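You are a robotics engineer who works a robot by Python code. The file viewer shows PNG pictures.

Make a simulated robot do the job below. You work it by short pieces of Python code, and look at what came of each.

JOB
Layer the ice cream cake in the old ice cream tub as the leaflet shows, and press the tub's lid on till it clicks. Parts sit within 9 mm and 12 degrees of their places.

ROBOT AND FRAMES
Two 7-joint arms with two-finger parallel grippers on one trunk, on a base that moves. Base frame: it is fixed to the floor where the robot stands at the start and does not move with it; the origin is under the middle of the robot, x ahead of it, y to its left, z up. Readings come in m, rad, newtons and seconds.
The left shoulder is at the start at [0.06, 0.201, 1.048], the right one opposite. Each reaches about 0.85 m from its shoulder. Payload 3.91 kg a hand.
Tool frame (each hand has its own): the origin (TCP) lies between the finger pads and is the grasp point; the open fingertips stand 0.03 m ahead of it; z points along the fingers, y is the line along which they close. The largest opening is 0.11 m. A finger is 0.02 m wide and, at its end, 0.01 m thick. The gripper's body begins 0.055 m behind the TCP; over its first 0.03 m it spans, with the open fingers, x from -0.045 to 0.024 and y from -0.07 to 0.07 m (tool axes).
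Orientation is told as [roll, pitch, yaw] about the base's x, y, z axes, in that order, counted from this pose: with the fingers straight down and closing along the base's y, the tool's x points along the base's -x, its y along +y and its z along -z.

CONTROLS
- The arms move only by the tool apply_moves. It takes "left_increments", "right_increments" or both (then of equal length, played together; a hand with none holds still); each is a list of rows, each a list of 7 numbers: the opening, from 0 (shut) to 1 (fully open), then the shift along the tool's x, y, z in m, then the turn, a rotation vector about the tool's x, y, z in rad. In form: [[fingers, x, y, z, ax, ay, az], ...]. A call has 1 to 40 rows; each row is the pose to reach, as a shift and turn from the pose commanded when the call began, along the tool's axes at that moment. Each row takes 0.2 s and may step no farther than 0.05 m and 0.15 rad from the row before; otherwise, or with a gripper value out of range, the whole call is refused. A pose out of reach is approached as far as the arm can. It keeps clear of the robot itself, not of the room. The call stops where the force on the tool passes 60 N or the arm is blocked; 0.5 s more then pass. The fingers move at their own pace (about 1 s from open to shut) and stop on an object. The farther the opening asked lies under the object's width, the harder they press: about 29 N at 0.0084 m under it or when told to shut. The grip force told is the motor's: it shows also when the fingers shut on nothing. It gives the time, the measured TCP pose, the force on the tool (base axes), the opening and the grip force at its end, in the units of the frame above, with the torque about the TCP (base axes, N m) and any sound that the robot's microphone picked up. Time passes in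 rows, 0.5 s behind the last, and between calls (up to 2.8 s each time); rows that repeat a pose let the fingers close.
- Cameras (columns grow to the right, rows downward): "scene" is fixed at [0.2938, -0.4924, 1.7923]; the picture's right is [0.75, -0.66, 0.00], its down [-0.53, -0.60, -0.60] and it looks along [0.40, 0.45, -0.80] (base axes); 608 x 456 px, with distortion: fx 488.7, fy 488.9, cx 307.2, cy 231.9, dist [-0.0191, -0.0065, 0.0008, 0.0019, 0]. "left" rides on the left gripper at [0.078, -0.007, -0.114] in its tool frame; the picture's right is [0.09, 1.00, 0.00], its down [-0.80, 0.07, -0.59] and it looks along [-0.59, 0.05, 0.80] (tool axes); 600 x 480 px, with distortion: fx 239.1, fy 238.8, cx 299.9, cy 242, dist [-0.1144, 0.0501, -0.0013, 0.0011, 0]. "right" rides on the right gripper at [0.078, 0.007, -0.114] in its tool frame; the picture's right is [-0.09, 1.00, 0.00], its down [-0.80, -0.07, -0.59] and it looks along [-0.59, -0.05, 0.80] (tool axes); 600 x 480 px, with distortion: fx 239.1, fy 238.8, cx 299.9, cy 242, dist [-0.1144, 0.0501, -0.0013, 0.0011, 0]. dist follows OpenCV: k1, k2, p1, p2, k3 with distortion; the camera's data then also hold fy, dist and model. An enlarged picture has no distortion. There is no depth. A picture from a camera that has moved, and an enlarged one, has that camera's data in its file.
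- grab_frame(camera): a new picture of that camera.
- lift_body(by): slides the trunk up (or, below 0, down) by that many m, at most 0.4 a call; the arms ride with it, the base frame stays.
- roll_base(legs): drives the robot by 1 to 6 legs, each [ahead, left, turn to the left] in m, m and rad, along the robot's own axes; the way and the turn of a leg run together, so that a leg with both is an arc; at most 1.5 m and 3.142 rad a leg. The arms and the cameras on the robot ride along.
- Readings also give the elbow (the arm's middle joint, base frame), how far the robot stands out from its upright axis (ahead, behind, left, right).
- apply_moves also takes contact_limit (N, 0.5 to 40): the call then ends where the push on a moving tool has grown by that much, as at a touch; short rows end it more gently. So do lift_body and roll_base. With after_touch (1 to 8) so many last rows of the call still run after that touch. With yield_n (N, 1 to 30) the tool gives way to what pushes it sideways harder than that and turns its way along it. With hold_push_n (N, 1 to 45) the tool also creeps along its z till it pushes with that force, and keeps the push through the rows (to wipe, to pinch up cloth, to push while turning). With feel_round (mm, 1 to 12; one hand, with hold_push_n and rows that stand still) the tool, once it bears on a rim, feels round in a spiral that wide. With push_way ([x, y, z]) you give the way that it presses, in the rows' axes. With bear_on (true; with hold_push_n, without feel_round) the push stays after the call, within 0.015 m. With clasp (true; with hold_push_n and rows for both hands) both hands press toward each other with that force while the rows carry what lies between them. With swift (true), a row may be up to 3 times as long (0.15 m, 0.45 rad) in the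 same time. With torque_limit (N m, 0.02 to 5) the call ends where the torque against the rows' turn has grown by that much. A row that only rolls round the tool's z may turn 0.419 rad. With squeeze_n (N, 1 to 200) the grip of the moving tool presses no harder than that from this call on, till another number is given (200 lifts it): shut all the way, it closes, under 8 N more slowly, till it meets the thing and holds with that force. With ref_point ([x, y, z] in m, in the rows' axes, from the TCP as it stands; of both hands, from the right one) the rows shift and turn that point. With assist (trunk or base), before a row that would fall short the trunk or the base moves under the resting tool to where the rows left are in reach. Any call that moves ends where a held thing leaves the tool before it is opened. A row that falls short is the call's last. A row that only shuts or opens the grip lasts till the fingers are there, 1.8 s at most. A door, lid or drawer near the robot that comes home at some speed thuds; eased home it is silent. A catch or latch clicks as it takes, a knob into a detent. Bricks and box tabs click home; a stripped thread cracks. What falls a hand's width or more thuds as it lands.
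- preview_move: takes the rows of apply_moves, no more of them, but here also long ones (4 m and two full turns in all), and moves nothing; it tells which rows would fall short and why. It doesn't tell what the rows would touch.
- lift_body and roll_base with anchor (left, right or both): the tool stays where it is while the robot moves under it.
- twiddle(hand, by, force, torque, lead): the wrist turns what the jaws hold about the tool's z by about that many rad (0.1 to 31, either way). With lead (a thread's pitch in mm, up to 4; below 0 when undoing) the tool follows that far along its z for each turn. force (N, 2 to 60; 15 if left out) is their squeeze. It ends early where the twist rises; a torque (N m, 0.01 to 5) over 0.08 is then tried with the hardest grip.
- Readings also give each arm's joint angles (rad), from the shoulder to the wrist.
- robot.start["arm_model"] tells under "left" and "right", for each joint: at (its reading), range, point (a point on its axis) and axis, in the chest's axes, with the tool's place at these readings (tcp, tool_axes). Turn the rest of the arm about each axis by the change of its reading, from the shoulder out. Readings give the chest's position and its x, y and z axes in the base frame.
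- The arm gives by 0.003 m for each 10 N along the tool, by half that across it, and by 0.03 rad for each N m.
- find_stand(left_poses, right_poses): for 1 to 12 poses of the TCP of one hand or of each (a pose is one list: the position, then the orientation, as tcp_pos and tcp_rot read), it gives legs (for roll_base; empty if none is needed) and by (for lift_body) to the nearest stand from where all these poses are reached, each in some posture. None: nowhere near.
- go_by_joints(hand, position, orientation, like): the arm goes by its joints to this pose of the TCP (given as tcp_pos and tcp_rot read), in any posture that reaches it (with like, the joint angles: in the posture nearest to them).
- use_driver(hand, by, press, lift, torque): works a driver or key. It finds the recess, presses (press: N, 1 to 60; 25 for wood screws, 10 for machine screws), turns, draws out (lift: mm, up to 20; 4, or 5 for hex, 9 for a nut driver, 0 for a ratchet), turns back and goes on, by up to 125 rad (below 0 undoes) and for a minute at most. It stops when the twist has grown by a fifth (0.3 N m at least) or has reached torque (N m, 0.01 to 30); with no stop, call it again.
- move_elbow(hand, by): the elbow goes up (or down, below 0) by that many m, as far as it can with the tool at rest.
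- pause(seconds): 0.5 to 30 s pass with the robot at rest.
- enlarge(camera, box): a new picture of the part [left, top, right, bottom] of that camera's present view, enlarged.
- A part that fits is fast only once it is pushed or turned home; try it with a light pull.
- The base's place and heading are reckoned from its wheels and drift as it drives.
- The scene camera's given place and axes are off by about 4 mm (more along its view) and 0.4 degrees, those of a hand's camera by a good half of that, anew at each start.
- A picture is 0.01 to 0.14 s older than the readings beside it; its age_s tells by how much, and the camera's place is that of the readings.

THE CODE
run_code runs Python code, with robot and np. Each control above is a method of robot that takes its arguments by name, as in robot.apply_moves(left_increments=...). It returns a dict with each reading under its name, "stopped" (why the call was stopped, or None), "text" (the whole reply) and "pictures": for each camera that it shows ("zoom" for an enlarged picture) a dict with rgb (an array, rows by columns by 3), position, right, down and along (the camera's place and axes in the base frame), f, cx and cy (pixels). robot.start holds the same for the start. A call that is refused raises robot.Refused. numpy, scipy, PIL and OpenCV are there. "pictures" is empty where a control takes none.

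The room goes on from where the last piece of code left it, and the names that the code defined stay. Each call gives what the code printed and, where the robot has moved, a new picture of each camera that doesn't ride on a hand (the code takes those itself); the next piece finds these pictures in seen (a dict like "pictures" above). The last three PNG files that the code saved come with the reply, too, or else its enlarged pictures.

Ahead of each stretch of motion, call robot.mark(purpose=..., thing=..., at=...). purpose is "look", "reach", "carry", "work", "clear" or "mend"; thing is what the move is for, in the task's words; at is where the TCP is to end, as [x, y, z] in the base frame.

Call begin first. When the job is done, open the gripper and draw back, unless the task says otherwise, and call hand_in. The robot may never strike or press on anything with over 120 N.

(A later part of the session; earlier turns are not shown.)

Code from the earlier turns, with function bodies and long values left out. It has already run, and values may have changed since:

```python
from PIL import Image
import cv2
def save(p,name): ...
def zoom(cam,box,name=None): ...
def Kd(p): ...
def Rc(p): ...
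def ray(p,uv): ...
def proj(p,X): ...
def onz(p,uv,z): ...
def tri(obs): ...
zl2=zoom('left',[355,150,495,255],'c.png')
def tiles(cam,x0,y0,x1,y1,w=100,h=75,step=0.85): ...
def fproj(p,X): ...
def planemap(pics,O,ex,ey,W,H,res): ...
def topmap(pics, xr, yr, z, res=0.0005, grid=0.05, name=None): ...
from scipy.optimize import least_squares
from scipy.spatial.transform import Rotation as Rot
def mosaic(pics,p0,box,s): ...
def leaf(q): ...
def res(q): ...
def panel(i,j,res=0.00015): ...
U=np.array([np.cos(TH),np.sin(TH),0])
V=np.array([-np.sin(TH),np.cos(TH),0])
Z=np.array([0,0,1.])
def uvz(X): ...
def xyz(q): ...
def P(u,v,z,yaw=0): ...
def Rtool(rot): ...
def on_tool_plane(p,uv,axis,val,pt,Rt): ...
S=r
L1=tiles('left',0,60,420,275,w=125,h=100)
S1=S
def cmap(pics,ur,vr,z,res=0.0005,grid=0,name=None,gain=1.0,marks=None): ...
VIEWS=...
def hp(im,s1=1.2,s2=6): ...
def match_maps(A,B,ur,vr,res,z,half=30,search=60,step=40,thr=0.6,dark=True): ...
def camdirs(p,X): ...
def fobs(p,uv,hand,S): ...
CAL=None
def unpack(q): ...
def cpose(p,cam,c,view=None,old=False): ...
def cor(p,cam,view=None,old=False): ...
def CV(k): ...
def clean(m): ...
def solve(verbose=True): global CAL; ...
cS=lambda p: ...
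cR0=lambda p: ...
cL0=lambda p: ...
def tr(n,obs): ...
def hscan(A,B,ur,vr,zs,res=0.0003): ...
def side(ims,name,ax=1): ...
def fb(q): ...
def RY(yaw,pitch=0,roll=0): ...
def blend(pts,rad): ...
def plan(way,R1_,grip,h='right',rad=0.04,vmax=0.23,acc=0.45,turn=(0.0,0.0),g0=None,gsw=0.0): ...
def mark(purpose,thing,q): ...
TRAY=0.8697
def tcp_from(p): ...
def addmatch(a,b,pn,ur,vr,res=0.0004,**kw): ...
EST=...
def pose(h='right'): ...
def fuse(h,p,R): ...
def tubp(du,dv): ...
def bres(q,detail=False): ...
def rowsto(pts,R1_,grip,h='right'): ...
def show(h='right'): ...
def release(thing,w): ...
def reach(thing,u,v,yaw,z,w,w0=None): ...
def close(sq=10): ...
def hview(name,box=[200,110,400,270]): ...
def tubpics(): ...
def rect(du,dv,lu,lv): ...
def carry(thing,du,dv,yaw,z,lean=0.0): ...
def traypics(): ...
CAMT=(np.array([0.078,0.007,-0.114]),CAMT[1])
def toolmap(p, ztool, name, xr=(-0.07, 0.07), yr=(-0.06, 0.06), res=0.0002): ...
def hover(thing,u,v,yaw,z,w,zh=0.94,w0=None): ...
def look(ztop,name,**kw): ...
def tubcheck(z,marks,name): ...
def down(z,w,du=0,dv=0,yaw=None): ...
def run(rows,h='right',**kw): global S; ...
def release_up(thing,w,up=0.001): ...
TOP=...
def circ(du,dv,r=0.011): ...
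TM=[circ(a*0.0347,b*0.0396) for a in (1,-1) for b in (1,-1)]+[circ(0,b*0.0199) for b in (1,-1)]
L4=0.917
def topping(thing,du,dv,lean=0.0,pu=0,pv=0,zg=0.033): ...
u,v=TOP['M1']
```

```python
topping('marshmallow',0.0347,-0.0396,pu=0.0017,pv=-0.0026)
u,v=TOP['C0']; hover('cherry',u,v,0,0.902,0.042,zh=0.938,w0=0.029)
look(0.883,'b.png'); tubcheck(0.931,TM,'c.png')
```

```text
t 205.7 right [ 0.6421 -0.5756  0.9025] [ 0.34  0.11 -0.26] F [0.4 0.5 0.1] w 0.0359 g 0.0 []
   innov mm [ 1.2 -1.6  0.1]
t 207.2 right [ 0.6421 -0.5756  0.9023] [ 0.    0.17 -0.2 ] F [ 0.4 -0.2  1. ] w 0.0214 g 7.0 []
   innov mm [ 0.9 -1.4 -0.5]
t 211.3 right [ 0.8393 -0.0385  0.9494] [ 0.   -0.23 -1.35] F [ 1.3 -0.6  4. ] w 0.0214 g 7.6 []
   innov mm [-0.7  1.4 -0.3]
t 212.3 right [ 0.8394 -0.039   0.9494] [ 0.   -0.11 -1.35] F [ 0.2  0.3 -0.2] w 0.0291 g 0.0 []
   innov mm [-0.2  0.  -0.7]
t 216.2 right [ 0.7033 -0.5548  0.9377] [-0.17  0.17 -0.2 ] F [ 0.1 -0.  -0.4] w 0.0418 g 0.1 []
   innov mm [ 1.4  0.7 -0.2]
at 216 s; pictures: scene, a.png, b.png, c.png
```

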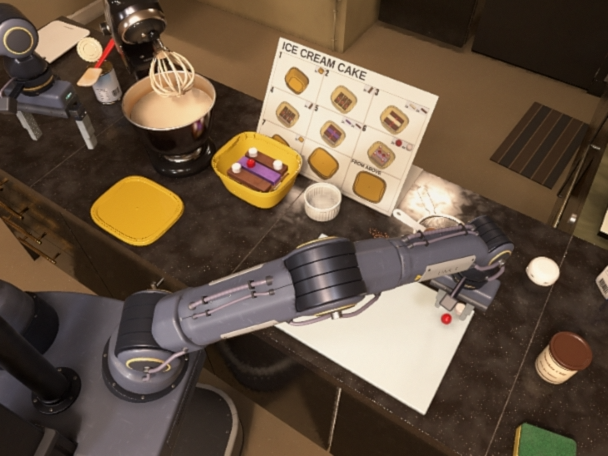

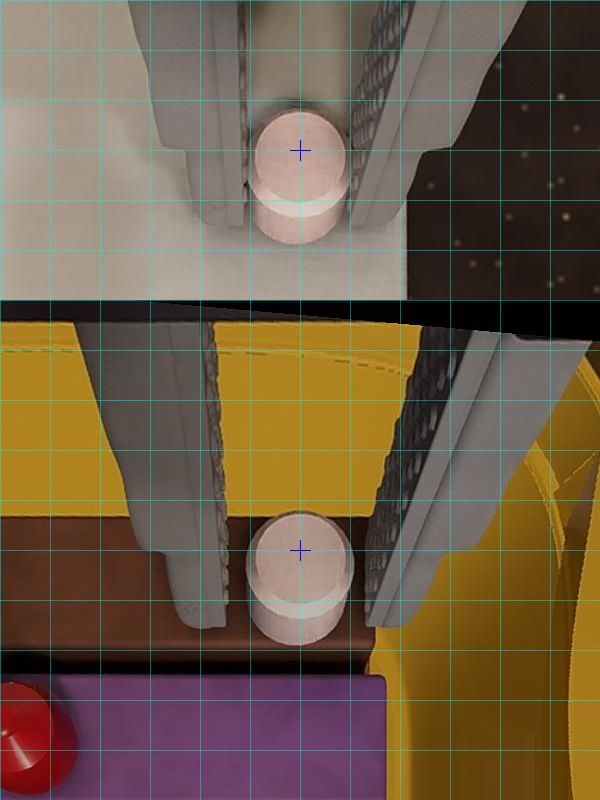

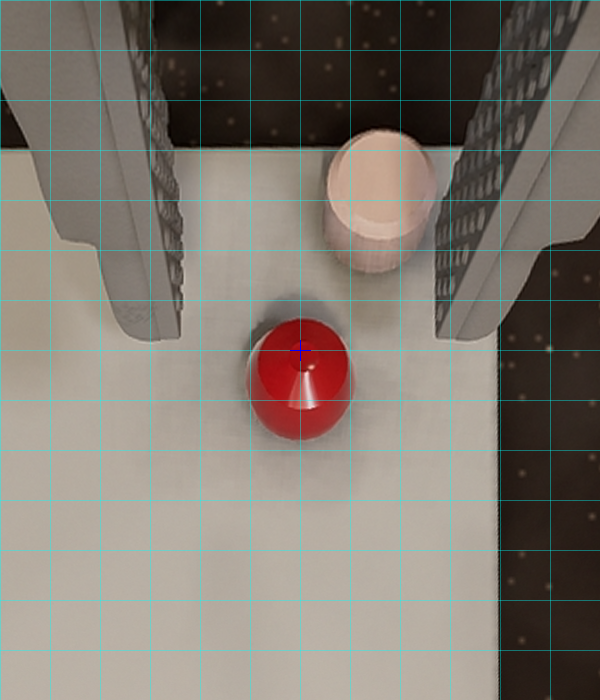

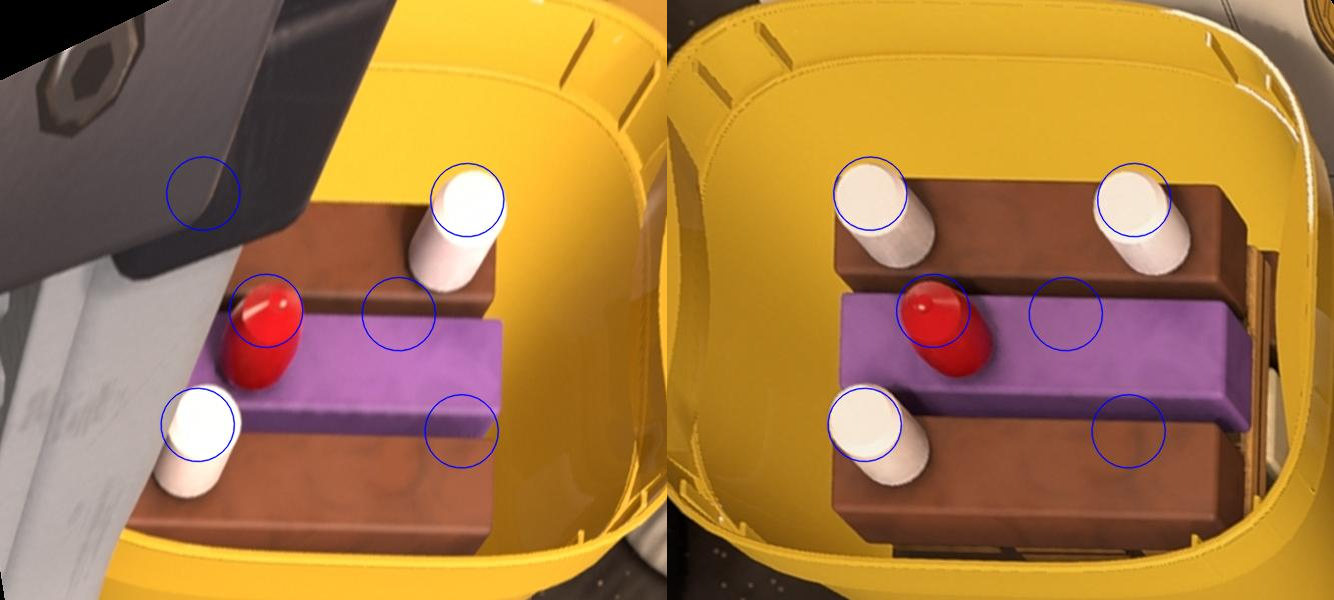

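```python
L4=0.9175
topping('cherry',0,-0.0203,pu=-0.002,pv=-0.0004,zg=0.032)
u,v=TOP['M0']; hover('marshmallow',u,v,0,0.903,0.042,zh=0.938,w0=0.029)
look(0.884,'b.png'); tubcheck(0.931,TM,'c.png')
```

```text
t 218.2 right [ 0.7003 -0.5562  0.9029] [ 0.4  -0.06 -0.14] F [-0.8 -0.4 -0.5] w 0.0361 g 0.1 []
   innov mm [-0.1 -0.7  1.1]
t 219.8 right [ 0.7003 -0.5566  0.9029] [ 0.06  0.06 -0.14] F [ 0.5 -0.7  0.4] w 0.0219 g 7.3 []
   innov mm [-0.1  0.   0.8]
t 224.1 right [ 0.8055 -0.0216  0.9507] [ 0.06 -0.06 -1.29] F [-0.5 -0.4  0.1] w 0.0219 g 7.8 []
   innov mm [-0.8 -1.6  0.3]
t 225.2 right [ 0.8054 -0.0217  0.9508] [ 0.06 -0.06 -1.29] F [-0.7 -0.5  0.3] w 0.0287 g 0.1 []
   innov mm [ 0.1 -0.7  0.3]
t 229.9 right [ 0.7382 -0.5699  0.937 ] [-0.06  0.11  0.37] F [-0.2  0.5 -1.1] w 0.0422 g 0.1 []
   innov mm [ 1.   2.1 -1.1]
at 230 s; pictures: scene, a.png, b.png, c.png
```

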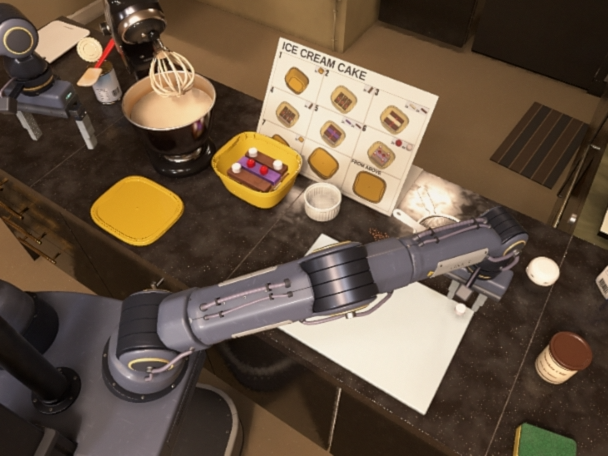

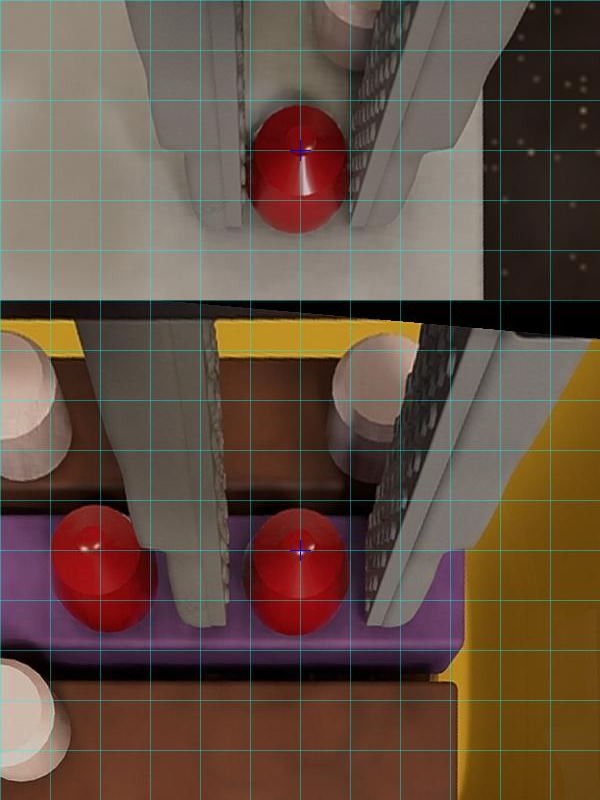

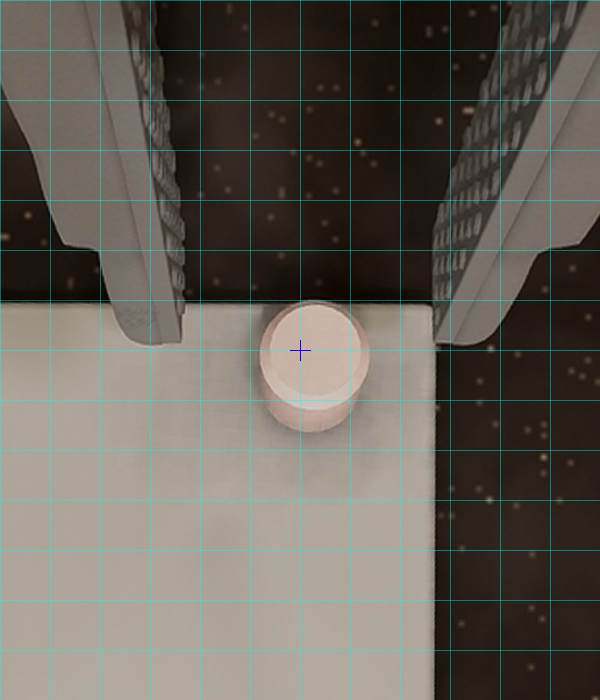

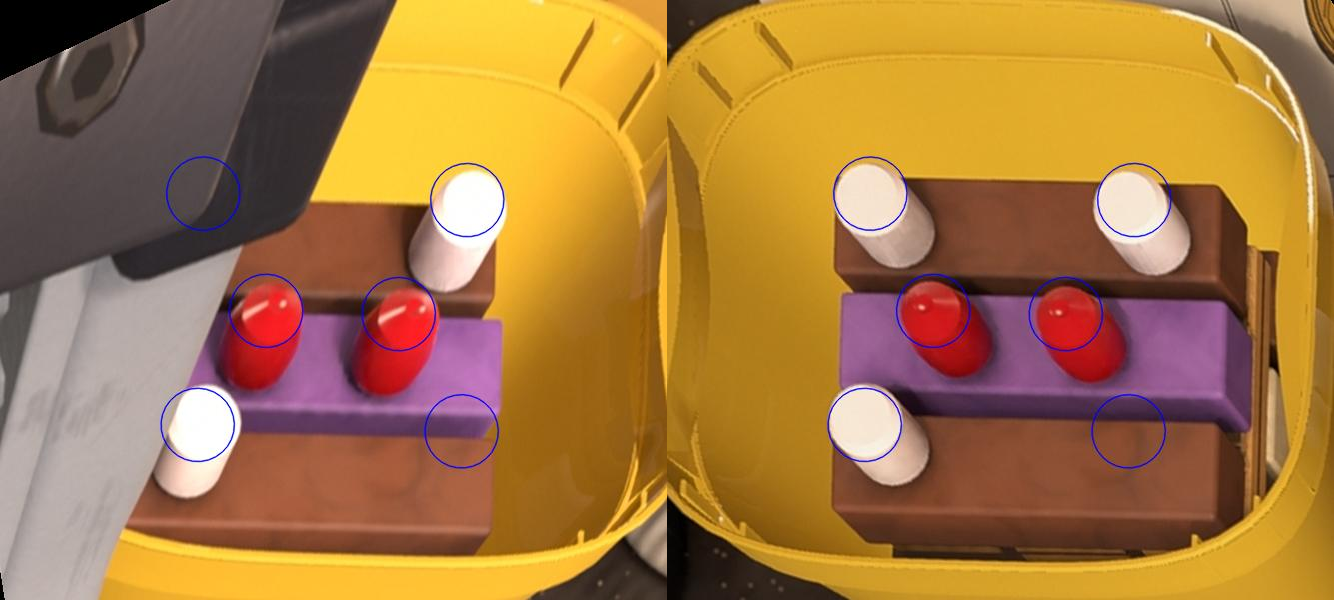

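```python
LS=[cS(p) for p in tiles('scene',86,170,190,250,w=64,h=48)]
LL=[cor(p,'left','L1') for p in tiles('left',203,93,345,224,w=80,h=64)]
vR1=CV('R1')
def boost(name):
    im=np.array(Image.open(name)).astype(np.float32); g=im[...,1]; m=cv2.GaussianBlur(g,(0,0),25)
    Image.fromarray(np.clip(im+(g-m)[...,None]*2.0,0,255).astype(np.uint8)).save(name)
for n,v in (('t1.bmp',LS),('t2.bmp',vR1),('t3.bmp',LL)): cmap(v,(0.53,0.67),(0.09,0.17),0.8595,0.00015,0.01,n);
side(['t1.bmp','t2.bmp','t3.bmp'],'a.png')
zoom('scene',[120,212,176,254],'b.png')
for n,v in (('t1.bmp',LS),('t2.bmp',vR1),('t3.bmp',LL),('t4.bmp',[cL0(zl2)])):
    cmap(v,(0.635,0.675),(0.18,0.22),0.8595,0.0001,0.005,'u1.bmp');cmap(v,(0.475,0.515),(0.18,0.22),0.8595,0.0001,0.005,'u2.bmp');side(['u1.bmp','u2.bmp'],n,0)
    print(uvz(v[0]['position']))
side(['t1.bmp','t2.bmp','t3.bmp','t4.bmp'],'c.png')
```

```text
[ 0.1491 -0.5572  1.7945]
[ 0.5411 -0.1169  1.27  ]
[0.4258 0.1882 1.2807]
[0.3044 0.0018 1.2799]
at 230 s; pictures: a.png, b.png, c.png
```

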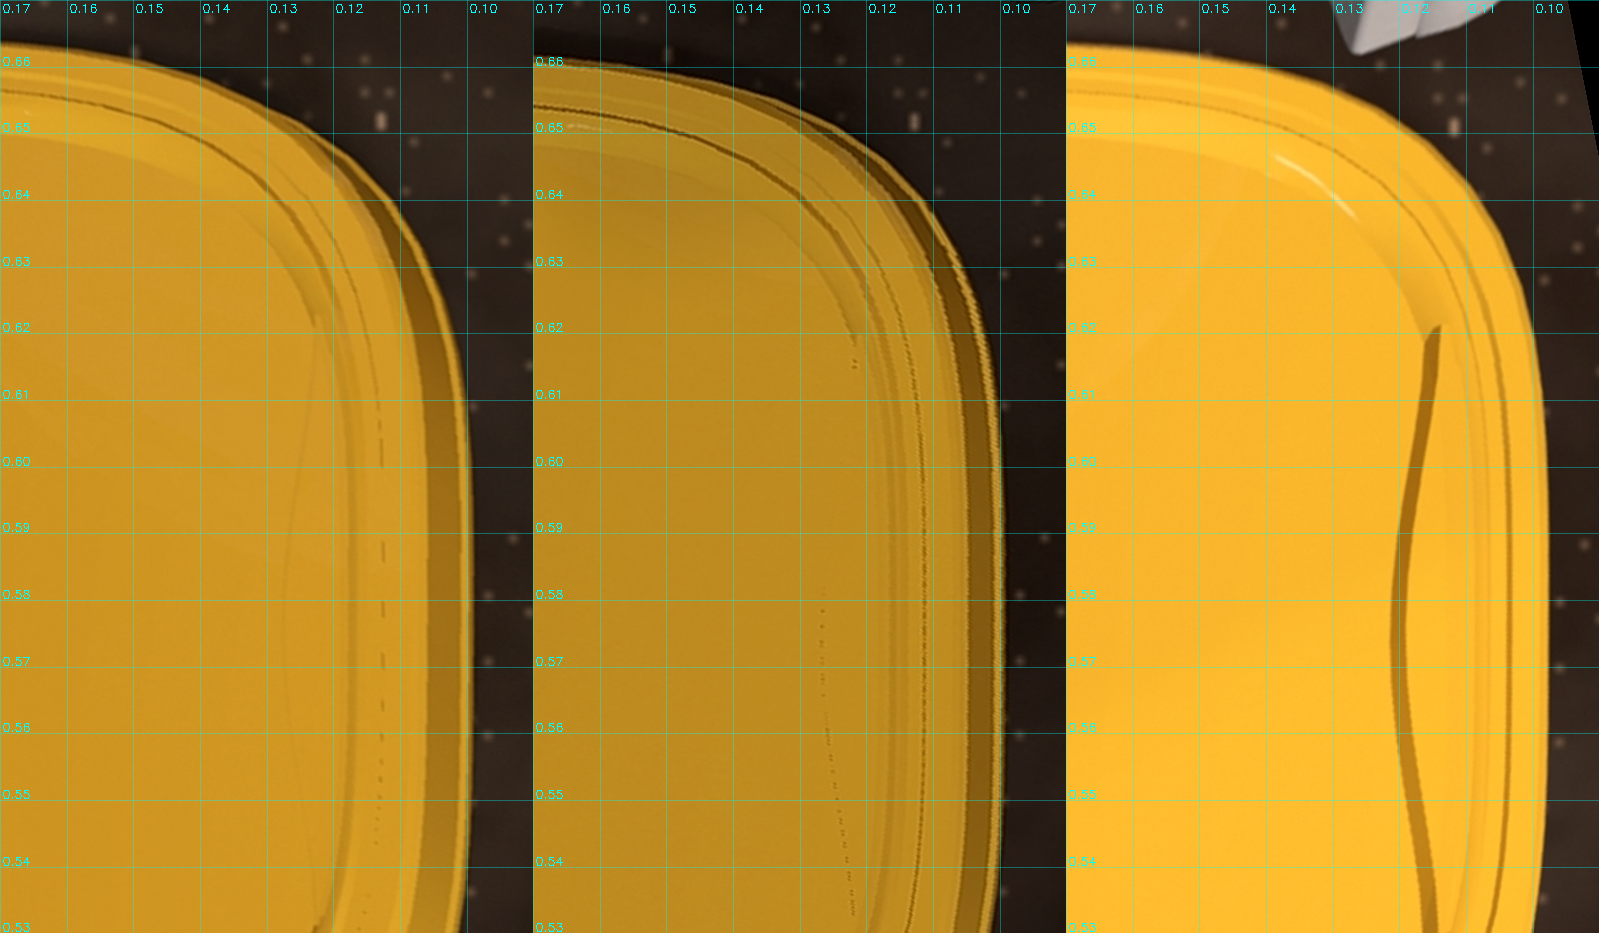

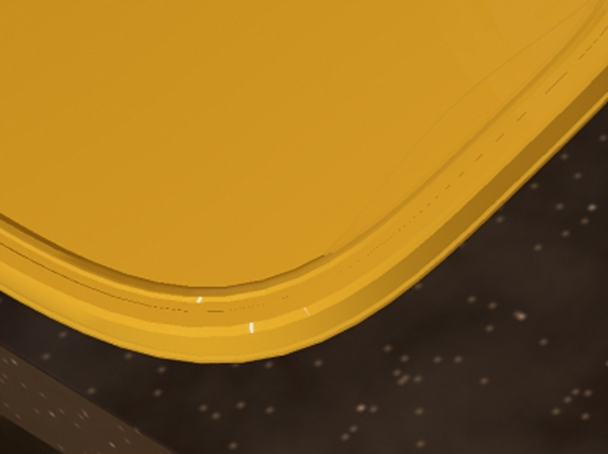

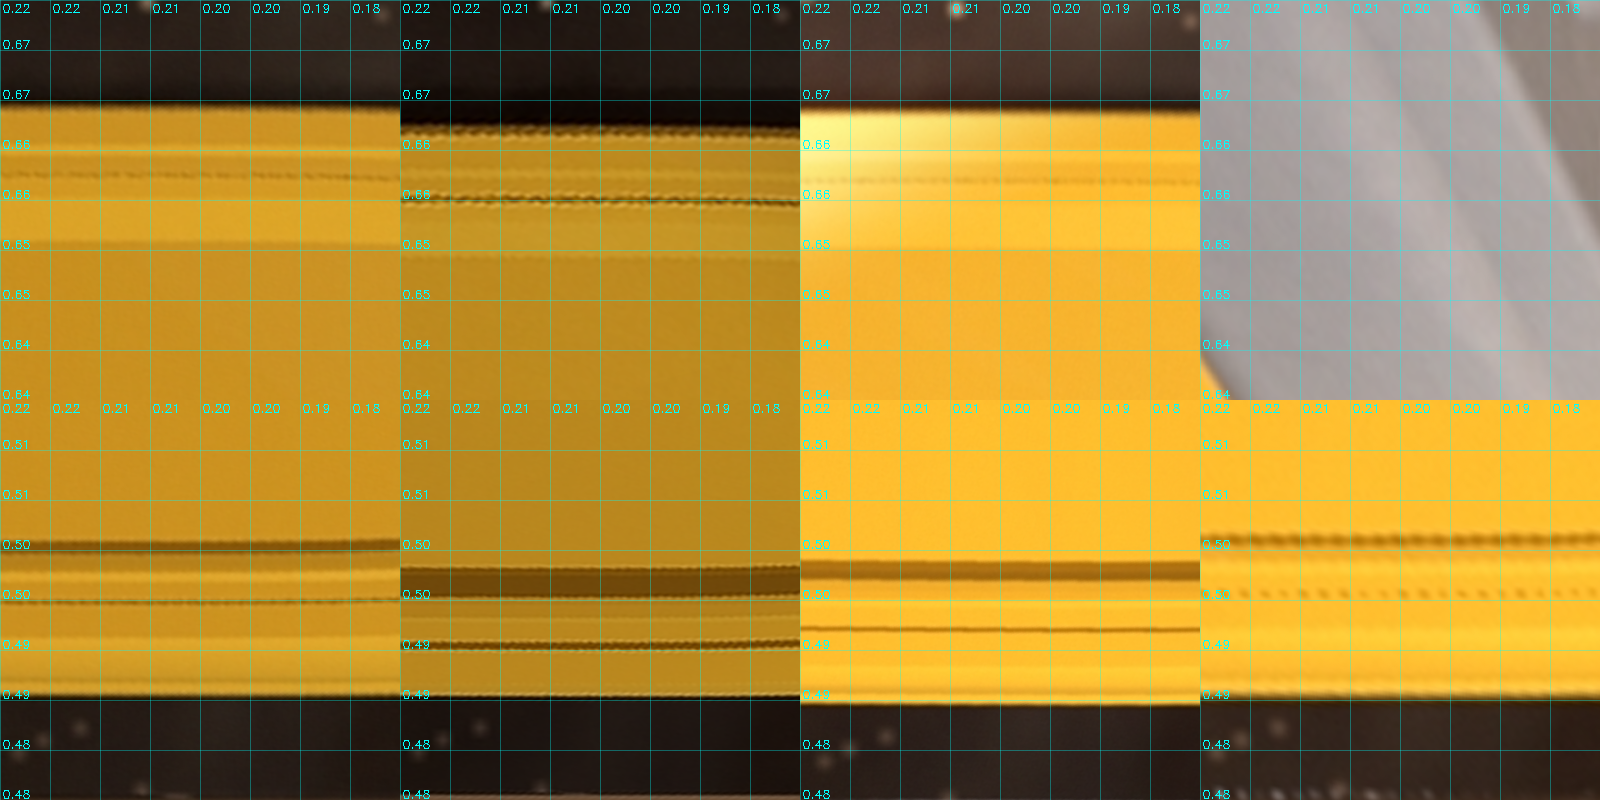

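```python
topping('marshmallow',-0.0347,-0.0396,pu=0.0,pv=-0.0028)
c=uvz(pose()[0]); PARK=(0.78,-0.22,1.03)
mark('clear','marshmallow',PARK)
run(plan([(c[0],c[1],1.015),PARK],None,0.029/0.11,rad=0.03))
tubcheck(0.931,TM,'b.png'); save(robot.grab_frame(camera='right')['pictures']['right'],'c.png')
rows=plan([(0.492,0.2025,0.93)],RY(90),0.034/0.11,h='left',turn=(0,0.02))
print(robot.preview_move(left_increments=rows)['text'])
p0,R0=pose('left')
print(robot.preview_move(left_increments=rowsto([(0.492,0.2025,0.93),(0.492,0.2025,0.894),(0.5,0.2,0.95),(0.55,0.02,1.01),(0.725,0.002,1.01),(0.725,0.002,0.965)],RY(90),0.3,'left'))['text'])
```

```text
t 231.8 right [ 0.7369 -0.5742  0.9047] [-0.34  0.    0.37] F [0.2 0.6 0.8] w 0.0357 g 0.0 []
   innov mm [-0.7 -0.8  2.4]
t 233.4 right [ 0.737  -0.574   0.9029] [-0.06  0.    0.37] F [0.3 0.2 0.4] w 0.0212 g 6.8 []
   innov mm [-0.2 -0.1 -0.7]
t 237.5 right [ 0.7714 -0.0399  0.9515] [-0.11  0.   -1.29] F [-0.3  0.6 -0.4] w 0.0211 g 7.5 []
   innov mm [ 0.9 -1.8  0.8]
t 238.8 right [ 0.7719 -0.0399  0.9521] [-0.11  0.   -1.29] F [-0.5  0.7  0.4] w 0.029 g 0.1 []
   innov mm [ 0.5 -0.3 -0.1]
t 240.9 right [ 0.7794 -0.2193  1.0279] [ 0.    0.   -1.29] F [-0.3  0.1 -0.3] w 0.029 g 0.1 []
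   innov mm [-0.5  0.4 -1.9]
every row is in reach
every row is in reach
at 241 s; pictures: scene, a.png, b.png, c.png
```

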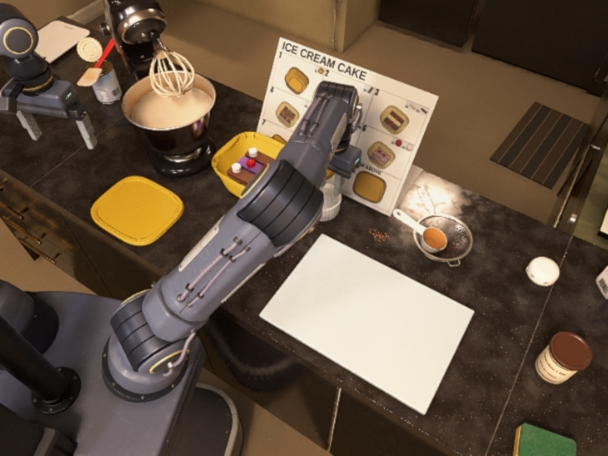

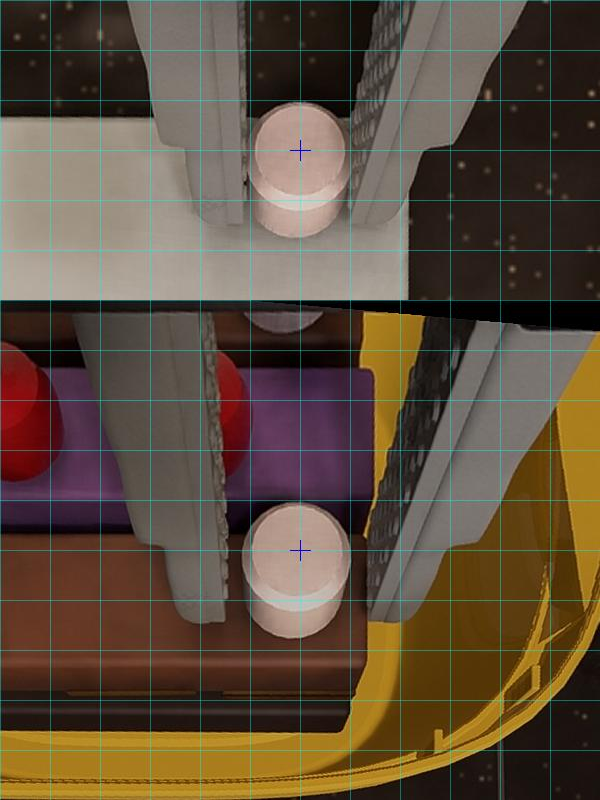

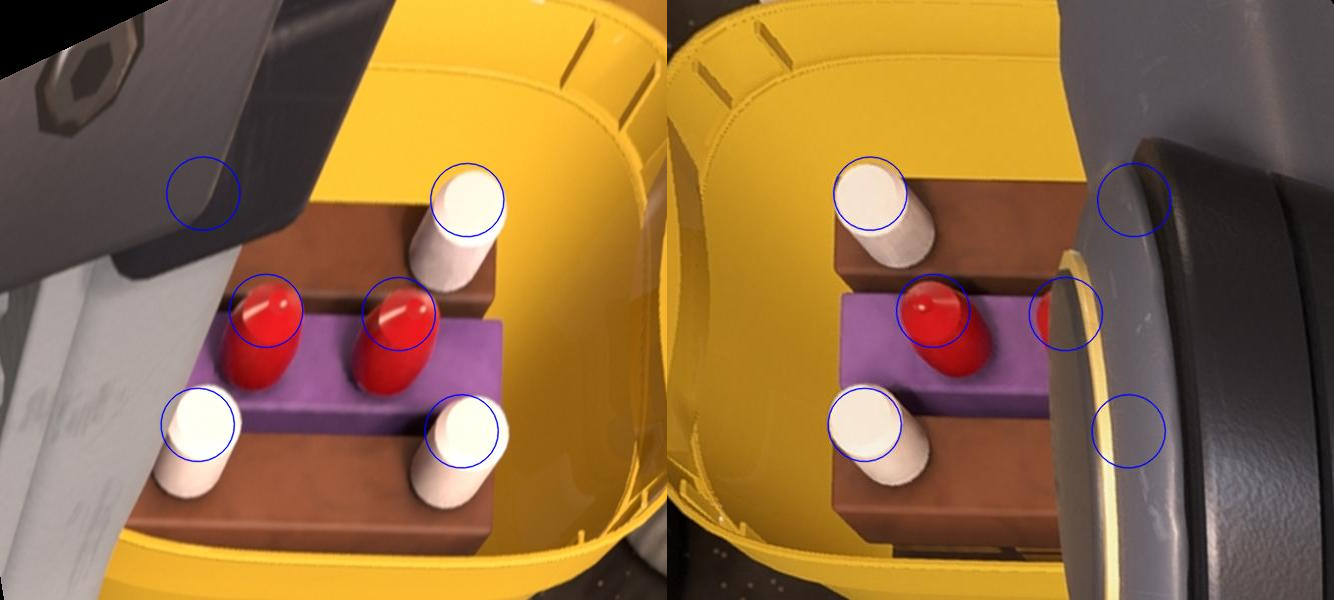

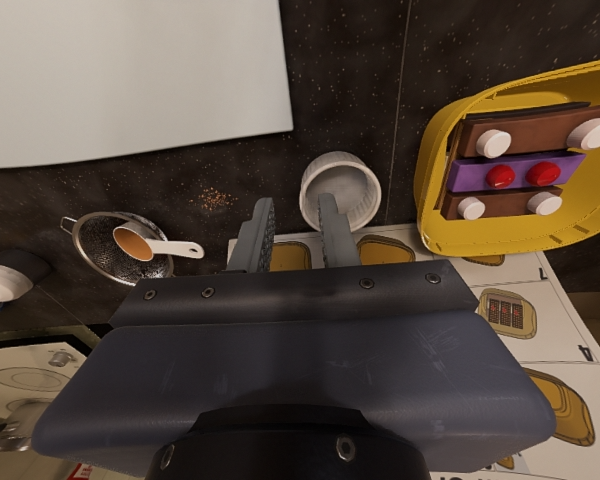

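```python
R4=tiles('right',330,0,600,275,w=125,h=100)
VIEWS['R4']=dict(pics=R4,cam='right',old=False)
addmatch('R4','R1','counter',(0.6,0.8),(-0.22,0.05),search=20,half=24,step=30)
def ymask(im):
    h=cv2.cvtColor(im,cv2.COLOR_RGB2HSV); return ((h[...,0]>14)&(h[...,0]<32)&(h[...,1]>150)&(h[...,2]>70)).astype(np.uint8)
def outline(pics,ur,vr,z,res=0.00025):
    m=ymask(cmap(pics,ur,vr,z,res)); m=cv2.morphologyEx(m,cv2.MORPH_OPEN,np.ones((3,3)))
    c=max(cv2.findContours(m,cv2.RETR_EXTERNAL,cv2.CHAIN_APPROX_NONE)[0],key=cv2.contourArea)
    M=cv2.moments(c); cx,cy=M['m10']/M['m00'],M['m01']/M['m00']; a=0.5*np.arctan2(2*M['mu11'],M['mu20']-M['mu02'])
    c=c[:,0]; P_=np.c_[ur[1]-c[:,1]*res,vr[1]-c[:,0]*res]
    return np.array([ur[1]-cy*res,vr[1]-cx*res]),-np.degrees(a),P_
for v_,z in ((LL,0.863),(vR1,0.863),(LS,0.864)):
    c,a,P_=outline(v_,(0.479,0.68),(0.085,0.325),z); print(c,a,np.ptp(P_,axis=0))
LIDC,LIDY,LIDP=outline(LL,(0.479,0.68),(0.085,0.325),0.863)
mark('reach',"tub's lid",(0.492,LIDC[1],0.895))
run(plan([(0.492,LIDC[1],0.925)],RY(90+LIDY),0.034/0.11,h='left',turn=(0,0.02)),h='left')
L2=tiles('left',40,0,560,275,w=170,h=136)
save(robot.grab_frame(camera='left')['pictures']['left'],'a.png')
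zoom('left',[220,110,400,254],'b.png');
```

```text
R4 R1 counter 84 [-0.0001  0.001   0.    ]
[0.569  0.1991] 13.192017826444882 [0.1782 0.209 ]
[0.5735 0.2044] -0.45696087805089247 [0.1752 0.2138]
[0.5729 0.2028] -3.158708720435609 [0.1783 0.214 ]
t 244.7 left [0.4932 0.1988 0.9265] [  0.06  -0.23 103.16] F [0.9 0.  0.5] w 0.0335 g 0.1 []
   innov mm [ 1.2 -0.3  1.5]
at 245 s; pictures: scene, a.png, b.png
```

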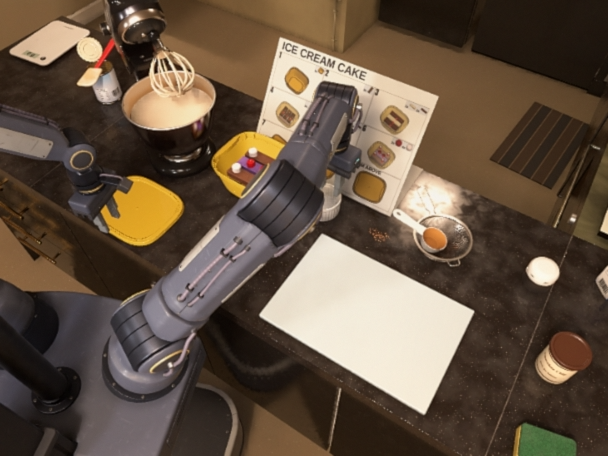

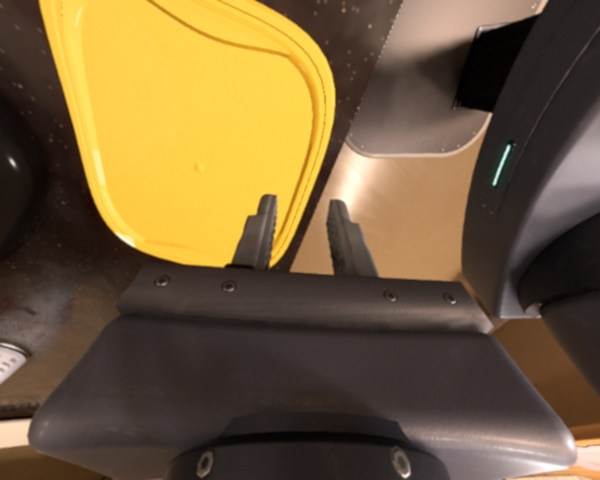

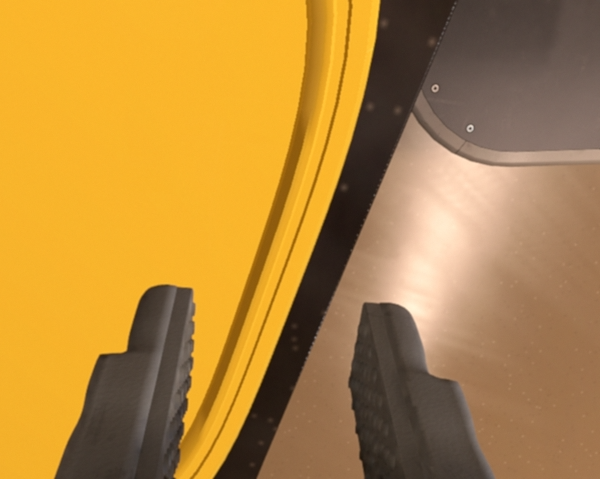

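```python
VIEWS['L2']=dict(pics=L2,cam='left',old=False)
addmatch('L2','R1','counter',(0.478,0.72),(0.03,0.42),search=20,half=20,step=20)
solve(False)
vL2,vR1,vL1=CV('L2'),CV('R1'),CV('L1')
for n,v in (('t1.bmp',vL2),('t2.bmp',vR1)): cmap(v,(0.47,0.68),(0.09,0.32),0.8683,0.00025,0.05,n)
side(['t1.bmp','t2.bmp'],'a.png')
def ymask(im):
    f=im.astype(float); return ((f[...,1]-f[...,2]>45)&(f[...,0]>f[...,1]*0.95)&(f[...,1]>0.55*f[...,0])).astype(np.uint8)
for v_,z in ((vL1,0.863),(vR1,0.863)):
    c,a,P_=outline(v_,(0.481,0.68),(0.085,0.325),z); print(c,a,np.ptp(P_,axis=0))
```

```text
L2 R1 counter 133 [-0.0026 -0.0022  0.    ]
scene [  1.4   2.2  -5.1   4.1 -10.4  -0.2] +- [1.3 1.2 1.6 1.6 1.7 1.7]
left [-2.7 -1.3 -0.5 -1.   3.9  0. ] +- [0.3 0.6 1.  1.  1.1 1.2]
right [ 2.8 -0.2  0.2  3.8  0.6 -0.2] +- [0.3 0.6 1.1 0.9 1.  1.1]
odo [ 4.2  1.9 -6.1] +- [0.8 0.8 1.2]
fing [-0.2 -0.1 -0.2 -0. ] +- [0.2 0.3 0.9 0.3]
{'counter': np.float64(0.858820060351232)} {'counter': np.float64(0.0012730762467900371)} 34.8588157643204
S [ 0.03  0.04 -0.04  0.14 -0.36 -0.01]
R1 [-0.1  -0.33 -0.06 -0.3   0.1  -0.77]
L1 [ 0.05  0.58  0.11  1.32  0.37 -0.62]
R0 [-0.23 -0.27 -0.78 -0.58  0.74  0.24]
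L0 [ 0.12  0.82  0.19 -0.73 -0.6   0.69]
R2 [ 0.55 -0.06  0.37  0.83 -1.54  1.28]
R3 [ 0.07  0.39  0.29  0.42  1.06 -0.52]
R4 [ 0.62 -0.14  0.23 -0.11 -0.77 -0.14]
L2 [ 1.35 -0.86 -0.24 -0.23 -0.75 -0.27]
[0.5746 0.2043] -0.33734540377831124 [0.178 0.209]
[0.5743 0.2047] -0.8227349534135562 [0.1753 0.2135]
at 245 s; pictures: a.png
```

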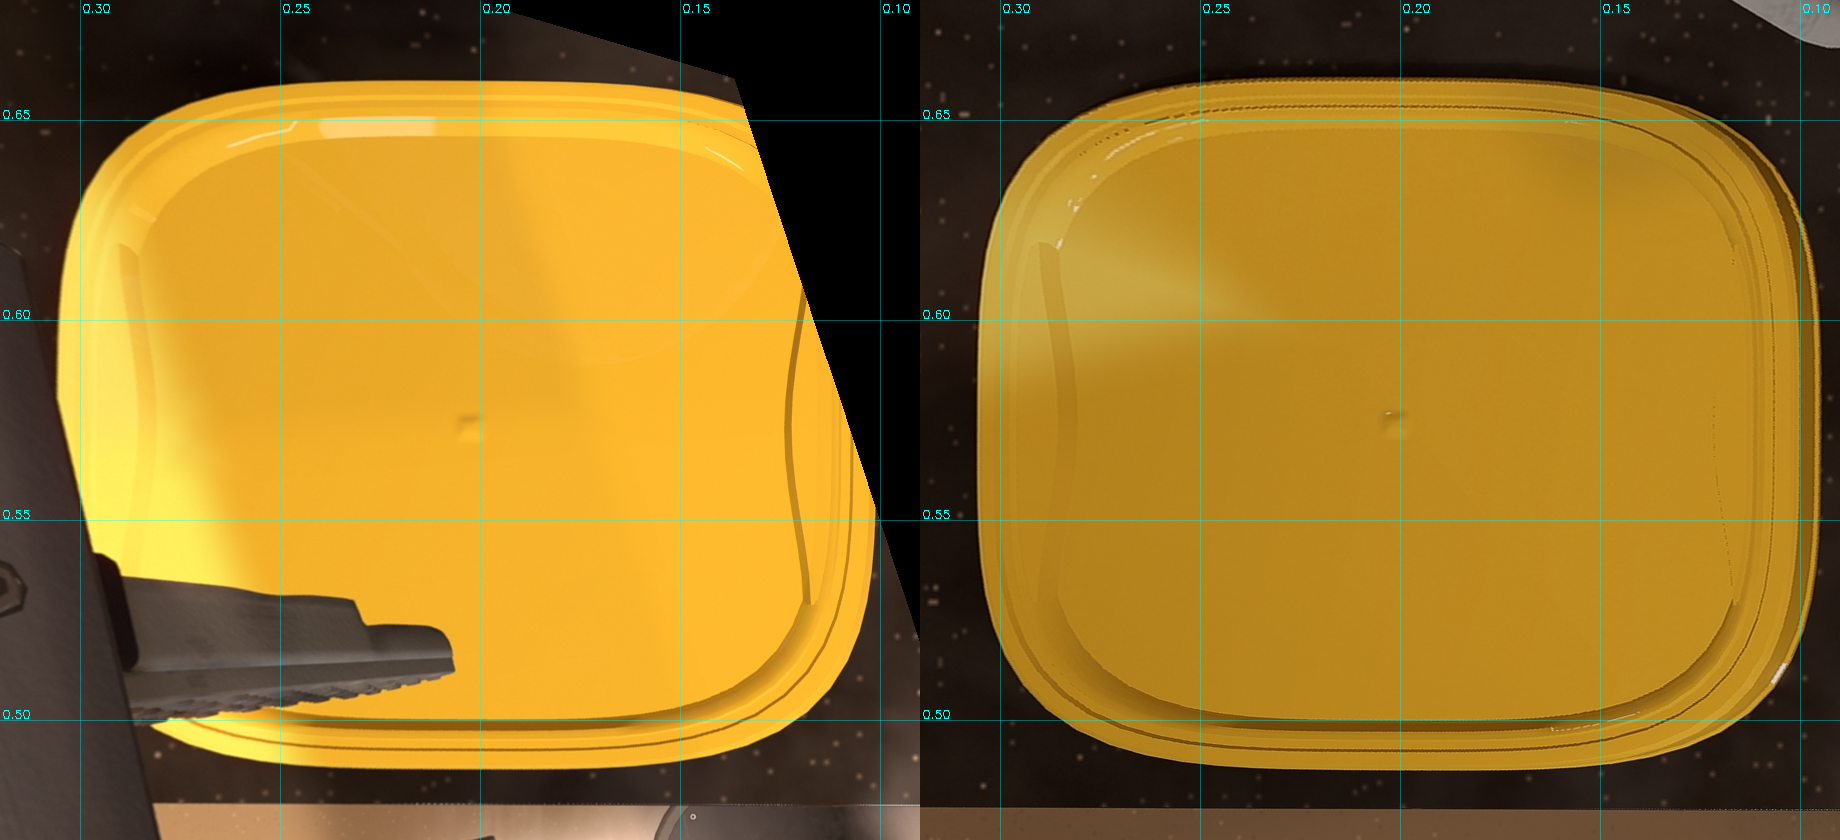

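```python
Rtl=Rtool(S1['left_tcp_rot']); CAML=(np.array([0.078,-0.007,-0.114]),Rc(L1[0])@Rtl)
def tcp_cal(pc,h):
    o,R=(CAML if h=='left' else CAMT); o=o+CAL[h][:3]@R; R=Rot.from_rotvec(CAL[h][3:]).as_matrix()@R
    Rt=Rc(pc).T@R; return np.array(pc['position'])-Rt@o,Rt
pL,RL=tcp_cal(vL2[0],'left'); print(uvz(pL),uvz(pose('left')[0]),np.degrees(Rot.from_matrix(RL@np.diag([-1,1,-1.])).as_euler('xyz'))-[0,0,15.5])
EST['left'][0]=(pL+EST['left'][0])/2
q=(0.4932,0.2044)
rows=plan([(q[0],q[1],0.912),(q[0],q[1],0.903)],RY(89.7),0.028/0.11,h='left',vmax=0.025,rad=0.004,turn=(0,0.008))
rows+=rowsto([(q[0],q[1],z) for z in np.arange(0.9015,0.890,-0.0012)],RY(89.7),0.028/0.11,'left')
run(rows,h='left',contact_limit=3)
zoom('left',[240,150,370,254],'a.png'); zoom('scene',[80,200,140,245],'b.png');
```

```text
[0.4922 0.199  0.9254] [0.4928 0.1989 0.9261] [ -0.0137  -0.2358 103.1393]
t 247.4 left [0.4925 0.2055 0.8993] [ 0.06  0.17 89.7 ] F [ 0.  -0.2  0.1] w 0.0285 g 0.0 ["stopped in row 11 (left hand): the force on the tool changed by as much as was asked; the commanded pose now lies on the row's line, as far along as the tool got"]
   innov mm [-0.7  1.1  8.6]
at 247 s; pictures: scene, a.png, b.png
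```

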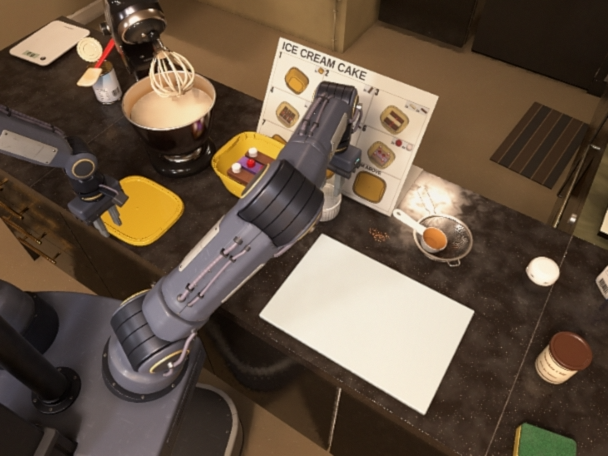

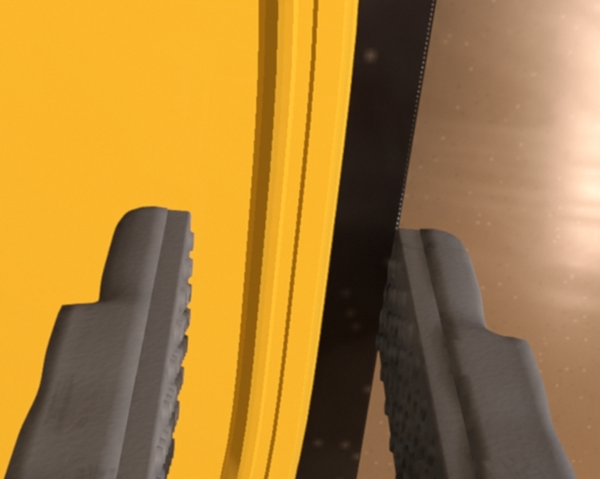

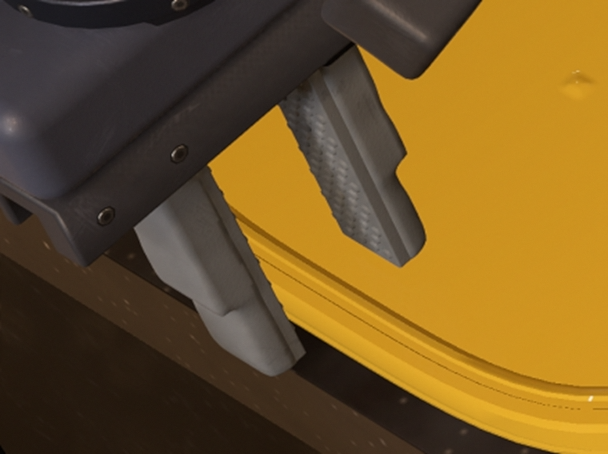

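```python
def RH(psi,sy,pitch=0):
    a=np.radians(psi); z=np.cos(a)*U-np.sin(a)*V; y=sy*Z; R=np.c_[np.cross(y,z),y,z]
    return Rot.from_rotvec(V*np.radians(pitch)).as_matrix()@R
def rowsR(poses,grip,h):
    p0,R0=pose(h)
    return [[float(grip)]+[float(a) for a in (xyz(p)-p0)@R0]+[float(a) for a in Rot.from_matrix(R0.T@R).as_rotvec()] for p,R in poses]
print(S['left_joint angles'],uvz(S['left_elbow']),uvz(S['chest position']))
AM=robot.start['arm_model']
def fk(h,q):
    m=AM[h]; R=np.eye(3);t=np.zeros(3);pts=[]
    for i in range(7):
        a=np.array(m['axis'][i]);p=np.array(m['point'][i]); pts.append(R@p+t)
        Ri=Rot.from_rotvec(a/np.linalg.norm(a)*(q[i]-m['at'][i])).as_matrix()
        t=t+R@(p-Ri@p);R=R@Ri
    C=np.array(S['chest axes']).T;c=np.array(S['chest position'])
    return C@(R@np.array(m['tcp'])+t)+c,C@R@np.array(m['tool_axes']).T,[C@p+c for p in pts]
print(uvz(fk('left',S['left_joint angles'])[0]))
def ik(h,p,R,q0):
    rg=np.array(AM[h]['range'])
    def f(q):
        a,b,_=fk(h,q); return np.r_[(a-xyz(p))*100,Rot.from_matrix(R.T@b).as_rotvec()*20,0.05*(q-q0)]
    s=least_squares(f,np.clip(q0,rg[:,0]+.06,rg[:,1]-.06),bounds=(rg[:,0]+.05,rg[:,1]-.05)); return s.x,np.linalg.norm(s.fun[:6])
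for sy in (1,-1):
  for psi in (15,30,45,60):
    R=RH(psi,sy); zz=uvz(R[:,2]); g=np.array([0.452,0.204,0.8645])-0.024*zz
    q,e=ik('left',g,R,np.array(S['left_joint angles']))
    print(sy,psi,np.round(q,2),round(e,2),'elbow',uvz(fk('left',q)[2][3]),'turn',np.degrees(Rot.from_matrix(pose('left')[1].T@R).magnitude()))
    print('   ',robot.preview_move(left_increments=rowsR([(g-0.03*zz+[0,0,0.06],R),(g-0.03*zz,R),(g,R)],0.3,'left'))['text'])
```

```text
[-0.639, 0.572, -0.244, 2.1, -0.307, 0.654, 1.895] [0.3121 0.2698 1.3525] [0.1866 0.0119 1.0478]
[0.4902 0.2055 0.8997]
1 15 [ 0.65  1.44 -0.12  2.53  1.85  1.74  0.52] 0.0 elbow [0.3508 0.5066 1.0186] turn 169.55847858083268
    left hand would fall short: row 1, 2, 3 (row 1: joint 4 at its end (1 is at the shoulder); short by 0.011 m and 0.297 rad; the last pose is in reach with the trunk moved by -0.35 m; with assist the robot looks for a place from which the rows are in reach)
1 30 [ 0.63  1.22 -0.16  2.44  1.65  1.49  0.83] 0.0 elbow [0.3361 0.5132 1.0939] turn 159.0546239071235
    left hand would fall short: row 2, 3 (row 2: the arm would meet the robot's body; short by 0.054 m and 0.0 rad; the last pose is in reach with the trunk moved by -0.3 m; with assist the robot looks for a place from which the rows are in reach)
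1 45 [ 0.64  1.07 -0.11  2.32  1.4   1.3   1.15] 0.0 elbow [0.3184 0.5122 1.1386] turn 148.73928531040528
    every row is in reach
1 60 [ 0.62  1.02 -0.04  2.16  1.13  1.24  1.45] 0.0 elbow [0.317  0.5062 1.1579] turn 138.72143037537023
    every row is in reach
-1 15 [ 0.89  1.43  0.02  2.53 -1.35 -1.49  0.46] 0.0 elbow [0.2777 0.5391 1.0023] turn 90.95474693762911
    left hand would fall short: row 1, 2, 3 (row 1: joint 4 at its end (1 is at the shoulder); short by 0.056 m and 0.925 rad; the last pose is in reach with the trunk moved by -0.35 m; with assist the robot looks for a place from which the rows are in reach)
-1 30 [ 0.82  1.2  -0.01  2.44 -1.53 -1.3   0.82] 0.0 elbow [0.2843 0.5381 1.0839] turn 93.77104082939121
    left hand would fall short: row 1, 2, 3 (row 1: joint 4 at its end (1 is at the shoulder); short by 0.051 m and 0.873 rad; the last pose is in reach with the trunk moved by -0.3 m; with assist the robot looks for a place from which the rows are in reach)
-1 45 [ 0.66  1.07 -0.09  2.32 -1.75 -1.28  1.15] 0.0 elbow [0.3124 0.5156 1.1373] turn 98.3074901620708
    left hand would fall short: row 2, 3 (row 2: the arm would meet the robot's body; short by 0.028 m and 0.0 rad; the last pose is in reach with the trunk moved by -0.05 m; with assist the robot looks for a place from which the rows are in reach)
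-1 60 [ 0.49  1.03 -0.18  2.16 -1.95 -1.35  1.41] 0.0 elbow [0.3468 0.486  1.1649] turn 104.32644905935436
    every row is in reach
at 247 s; pictures: scene
```

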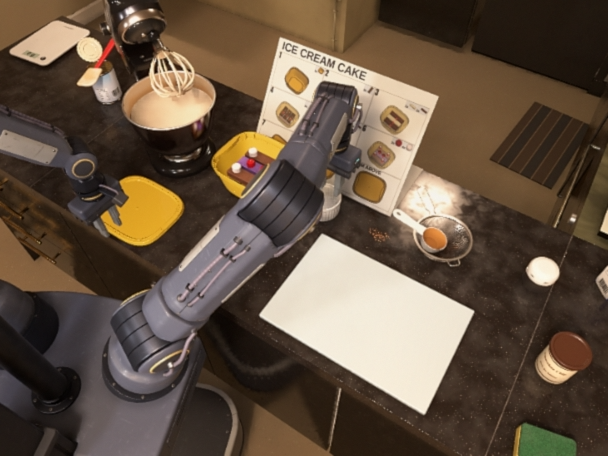

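```python
for psi,vv in ((45,0.235),(45,0.25),(45,0.265),(40,0.27),(48,0.24)):
    R=RH(psi,-1); zz=uvz(R[:,2]); g=np.array([0.461,vv,0.8645])-0.03*zz
    t=np.array([0.729,0.002,0.96])-0.03*zz
    print(psi,vv,robot.preview_move(left_increments=rowsR([(g-0.035*zz+[0,0,0.06],R),(g-0.035*zz,R),(g,R),(g+[0,0,0.06],R),((0.54,0.03,0.98),R),(t+[0,0,0.025],R),(t,RH(psi,-1,5)),(t+[-0.04,0,0],RH(psi,-1,5))],0.35,'left'))['text'])
```

```text
45 0.235 left hand would fall short: row 2, 3 (row 2: the arm would meet the robot's body; short by 0.023 m and 0.0 rad; another posture of the arm reaches the last pose; with assist the robot looks for a place from which the rows are in reach)
45 0.25 left hand would fall short: row 3, 4, 5, 6, 7, 8 (row 3: the arm would meet the robot's body; short by 0.017 m and 0.0 rad; another posture of the arm reaches the last pose; with assist the robot looks for a place from which the rows are in reach)
45 0.265 every row is in reach
40 0.27 left hand would fall short: row 3, 4, 5, 6, 7, 8 (row 3: the arm would meet the robot's body; short by 0.011 m and 0.0 rad; another posture of the arm reaches the last pose; with assist the robot looks for a place from which the rows are in reach)
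48 0.24 left hand would fall short: row 3, 4, 5, 6, 7, 8 (row 3: the arm would meet the robot's body; short by 0.017 m and 0.0 rad; another posture of the arm reaches the last pose; with assist the robot looks for a place from which the rows are in reach)
at 247 s; pictures: scene
```

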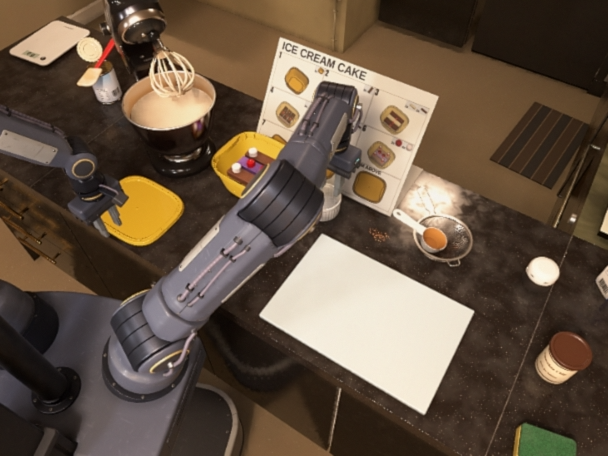

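```python
c=uvz(pose('left')[0]); G=0.0285/0.11
mark('reach',"tub's lid",(0.552,c[1],0.8995))
run(plan([(c[0],c[1],0.911),(0.552,c[1],0.911),(0.552,c[1],0.8990)],None,G,h='left',rad=0.008,vmax=0.06),h='left')
p0,R0=pose('left'); d=xyz([-0.037,0.08,0])@R0
mark('work',"tub's lid",(0.515,c[1]+0.08,0.899))
fr=[0,0]+[0.5-0.5*np.cos(np.pi*k/11) for k in range(1,12)]
run([[G]+[float(a) for a in d*f]+[0,0,0] for f in fr],h='left',hold_push_n=5)
save(robot.grab_frame(camera='left')['pictures']['left'],'a.png')
LS2=[cS(p) for p in tiles('scene',50,155,190,255,w=100,h=75)]
cmap(LS2,(0.43,0.68),(0.08,0.42),0.866,0.0004,0.05,'b.png');
```

```text
t 249.4 left [0.5511 0.2051 0.8986] [ 0.06  0.17 89.7 ] F [-0.2 -0.   0.8] w 0.0285 g 0.0 []
   innov mm [-0.9 -0.4 -0.4]
t 252.3 left [0.5149 0.2847 0.8989] [-0.06  0.11 89.58] F [ 1.4 -1.8  7.8] w 0.0285 g 0.0 []
   innov mm [ 0.2 -0.7  0. ]
at 252 s; pictures: scene, a.png, b.png
```

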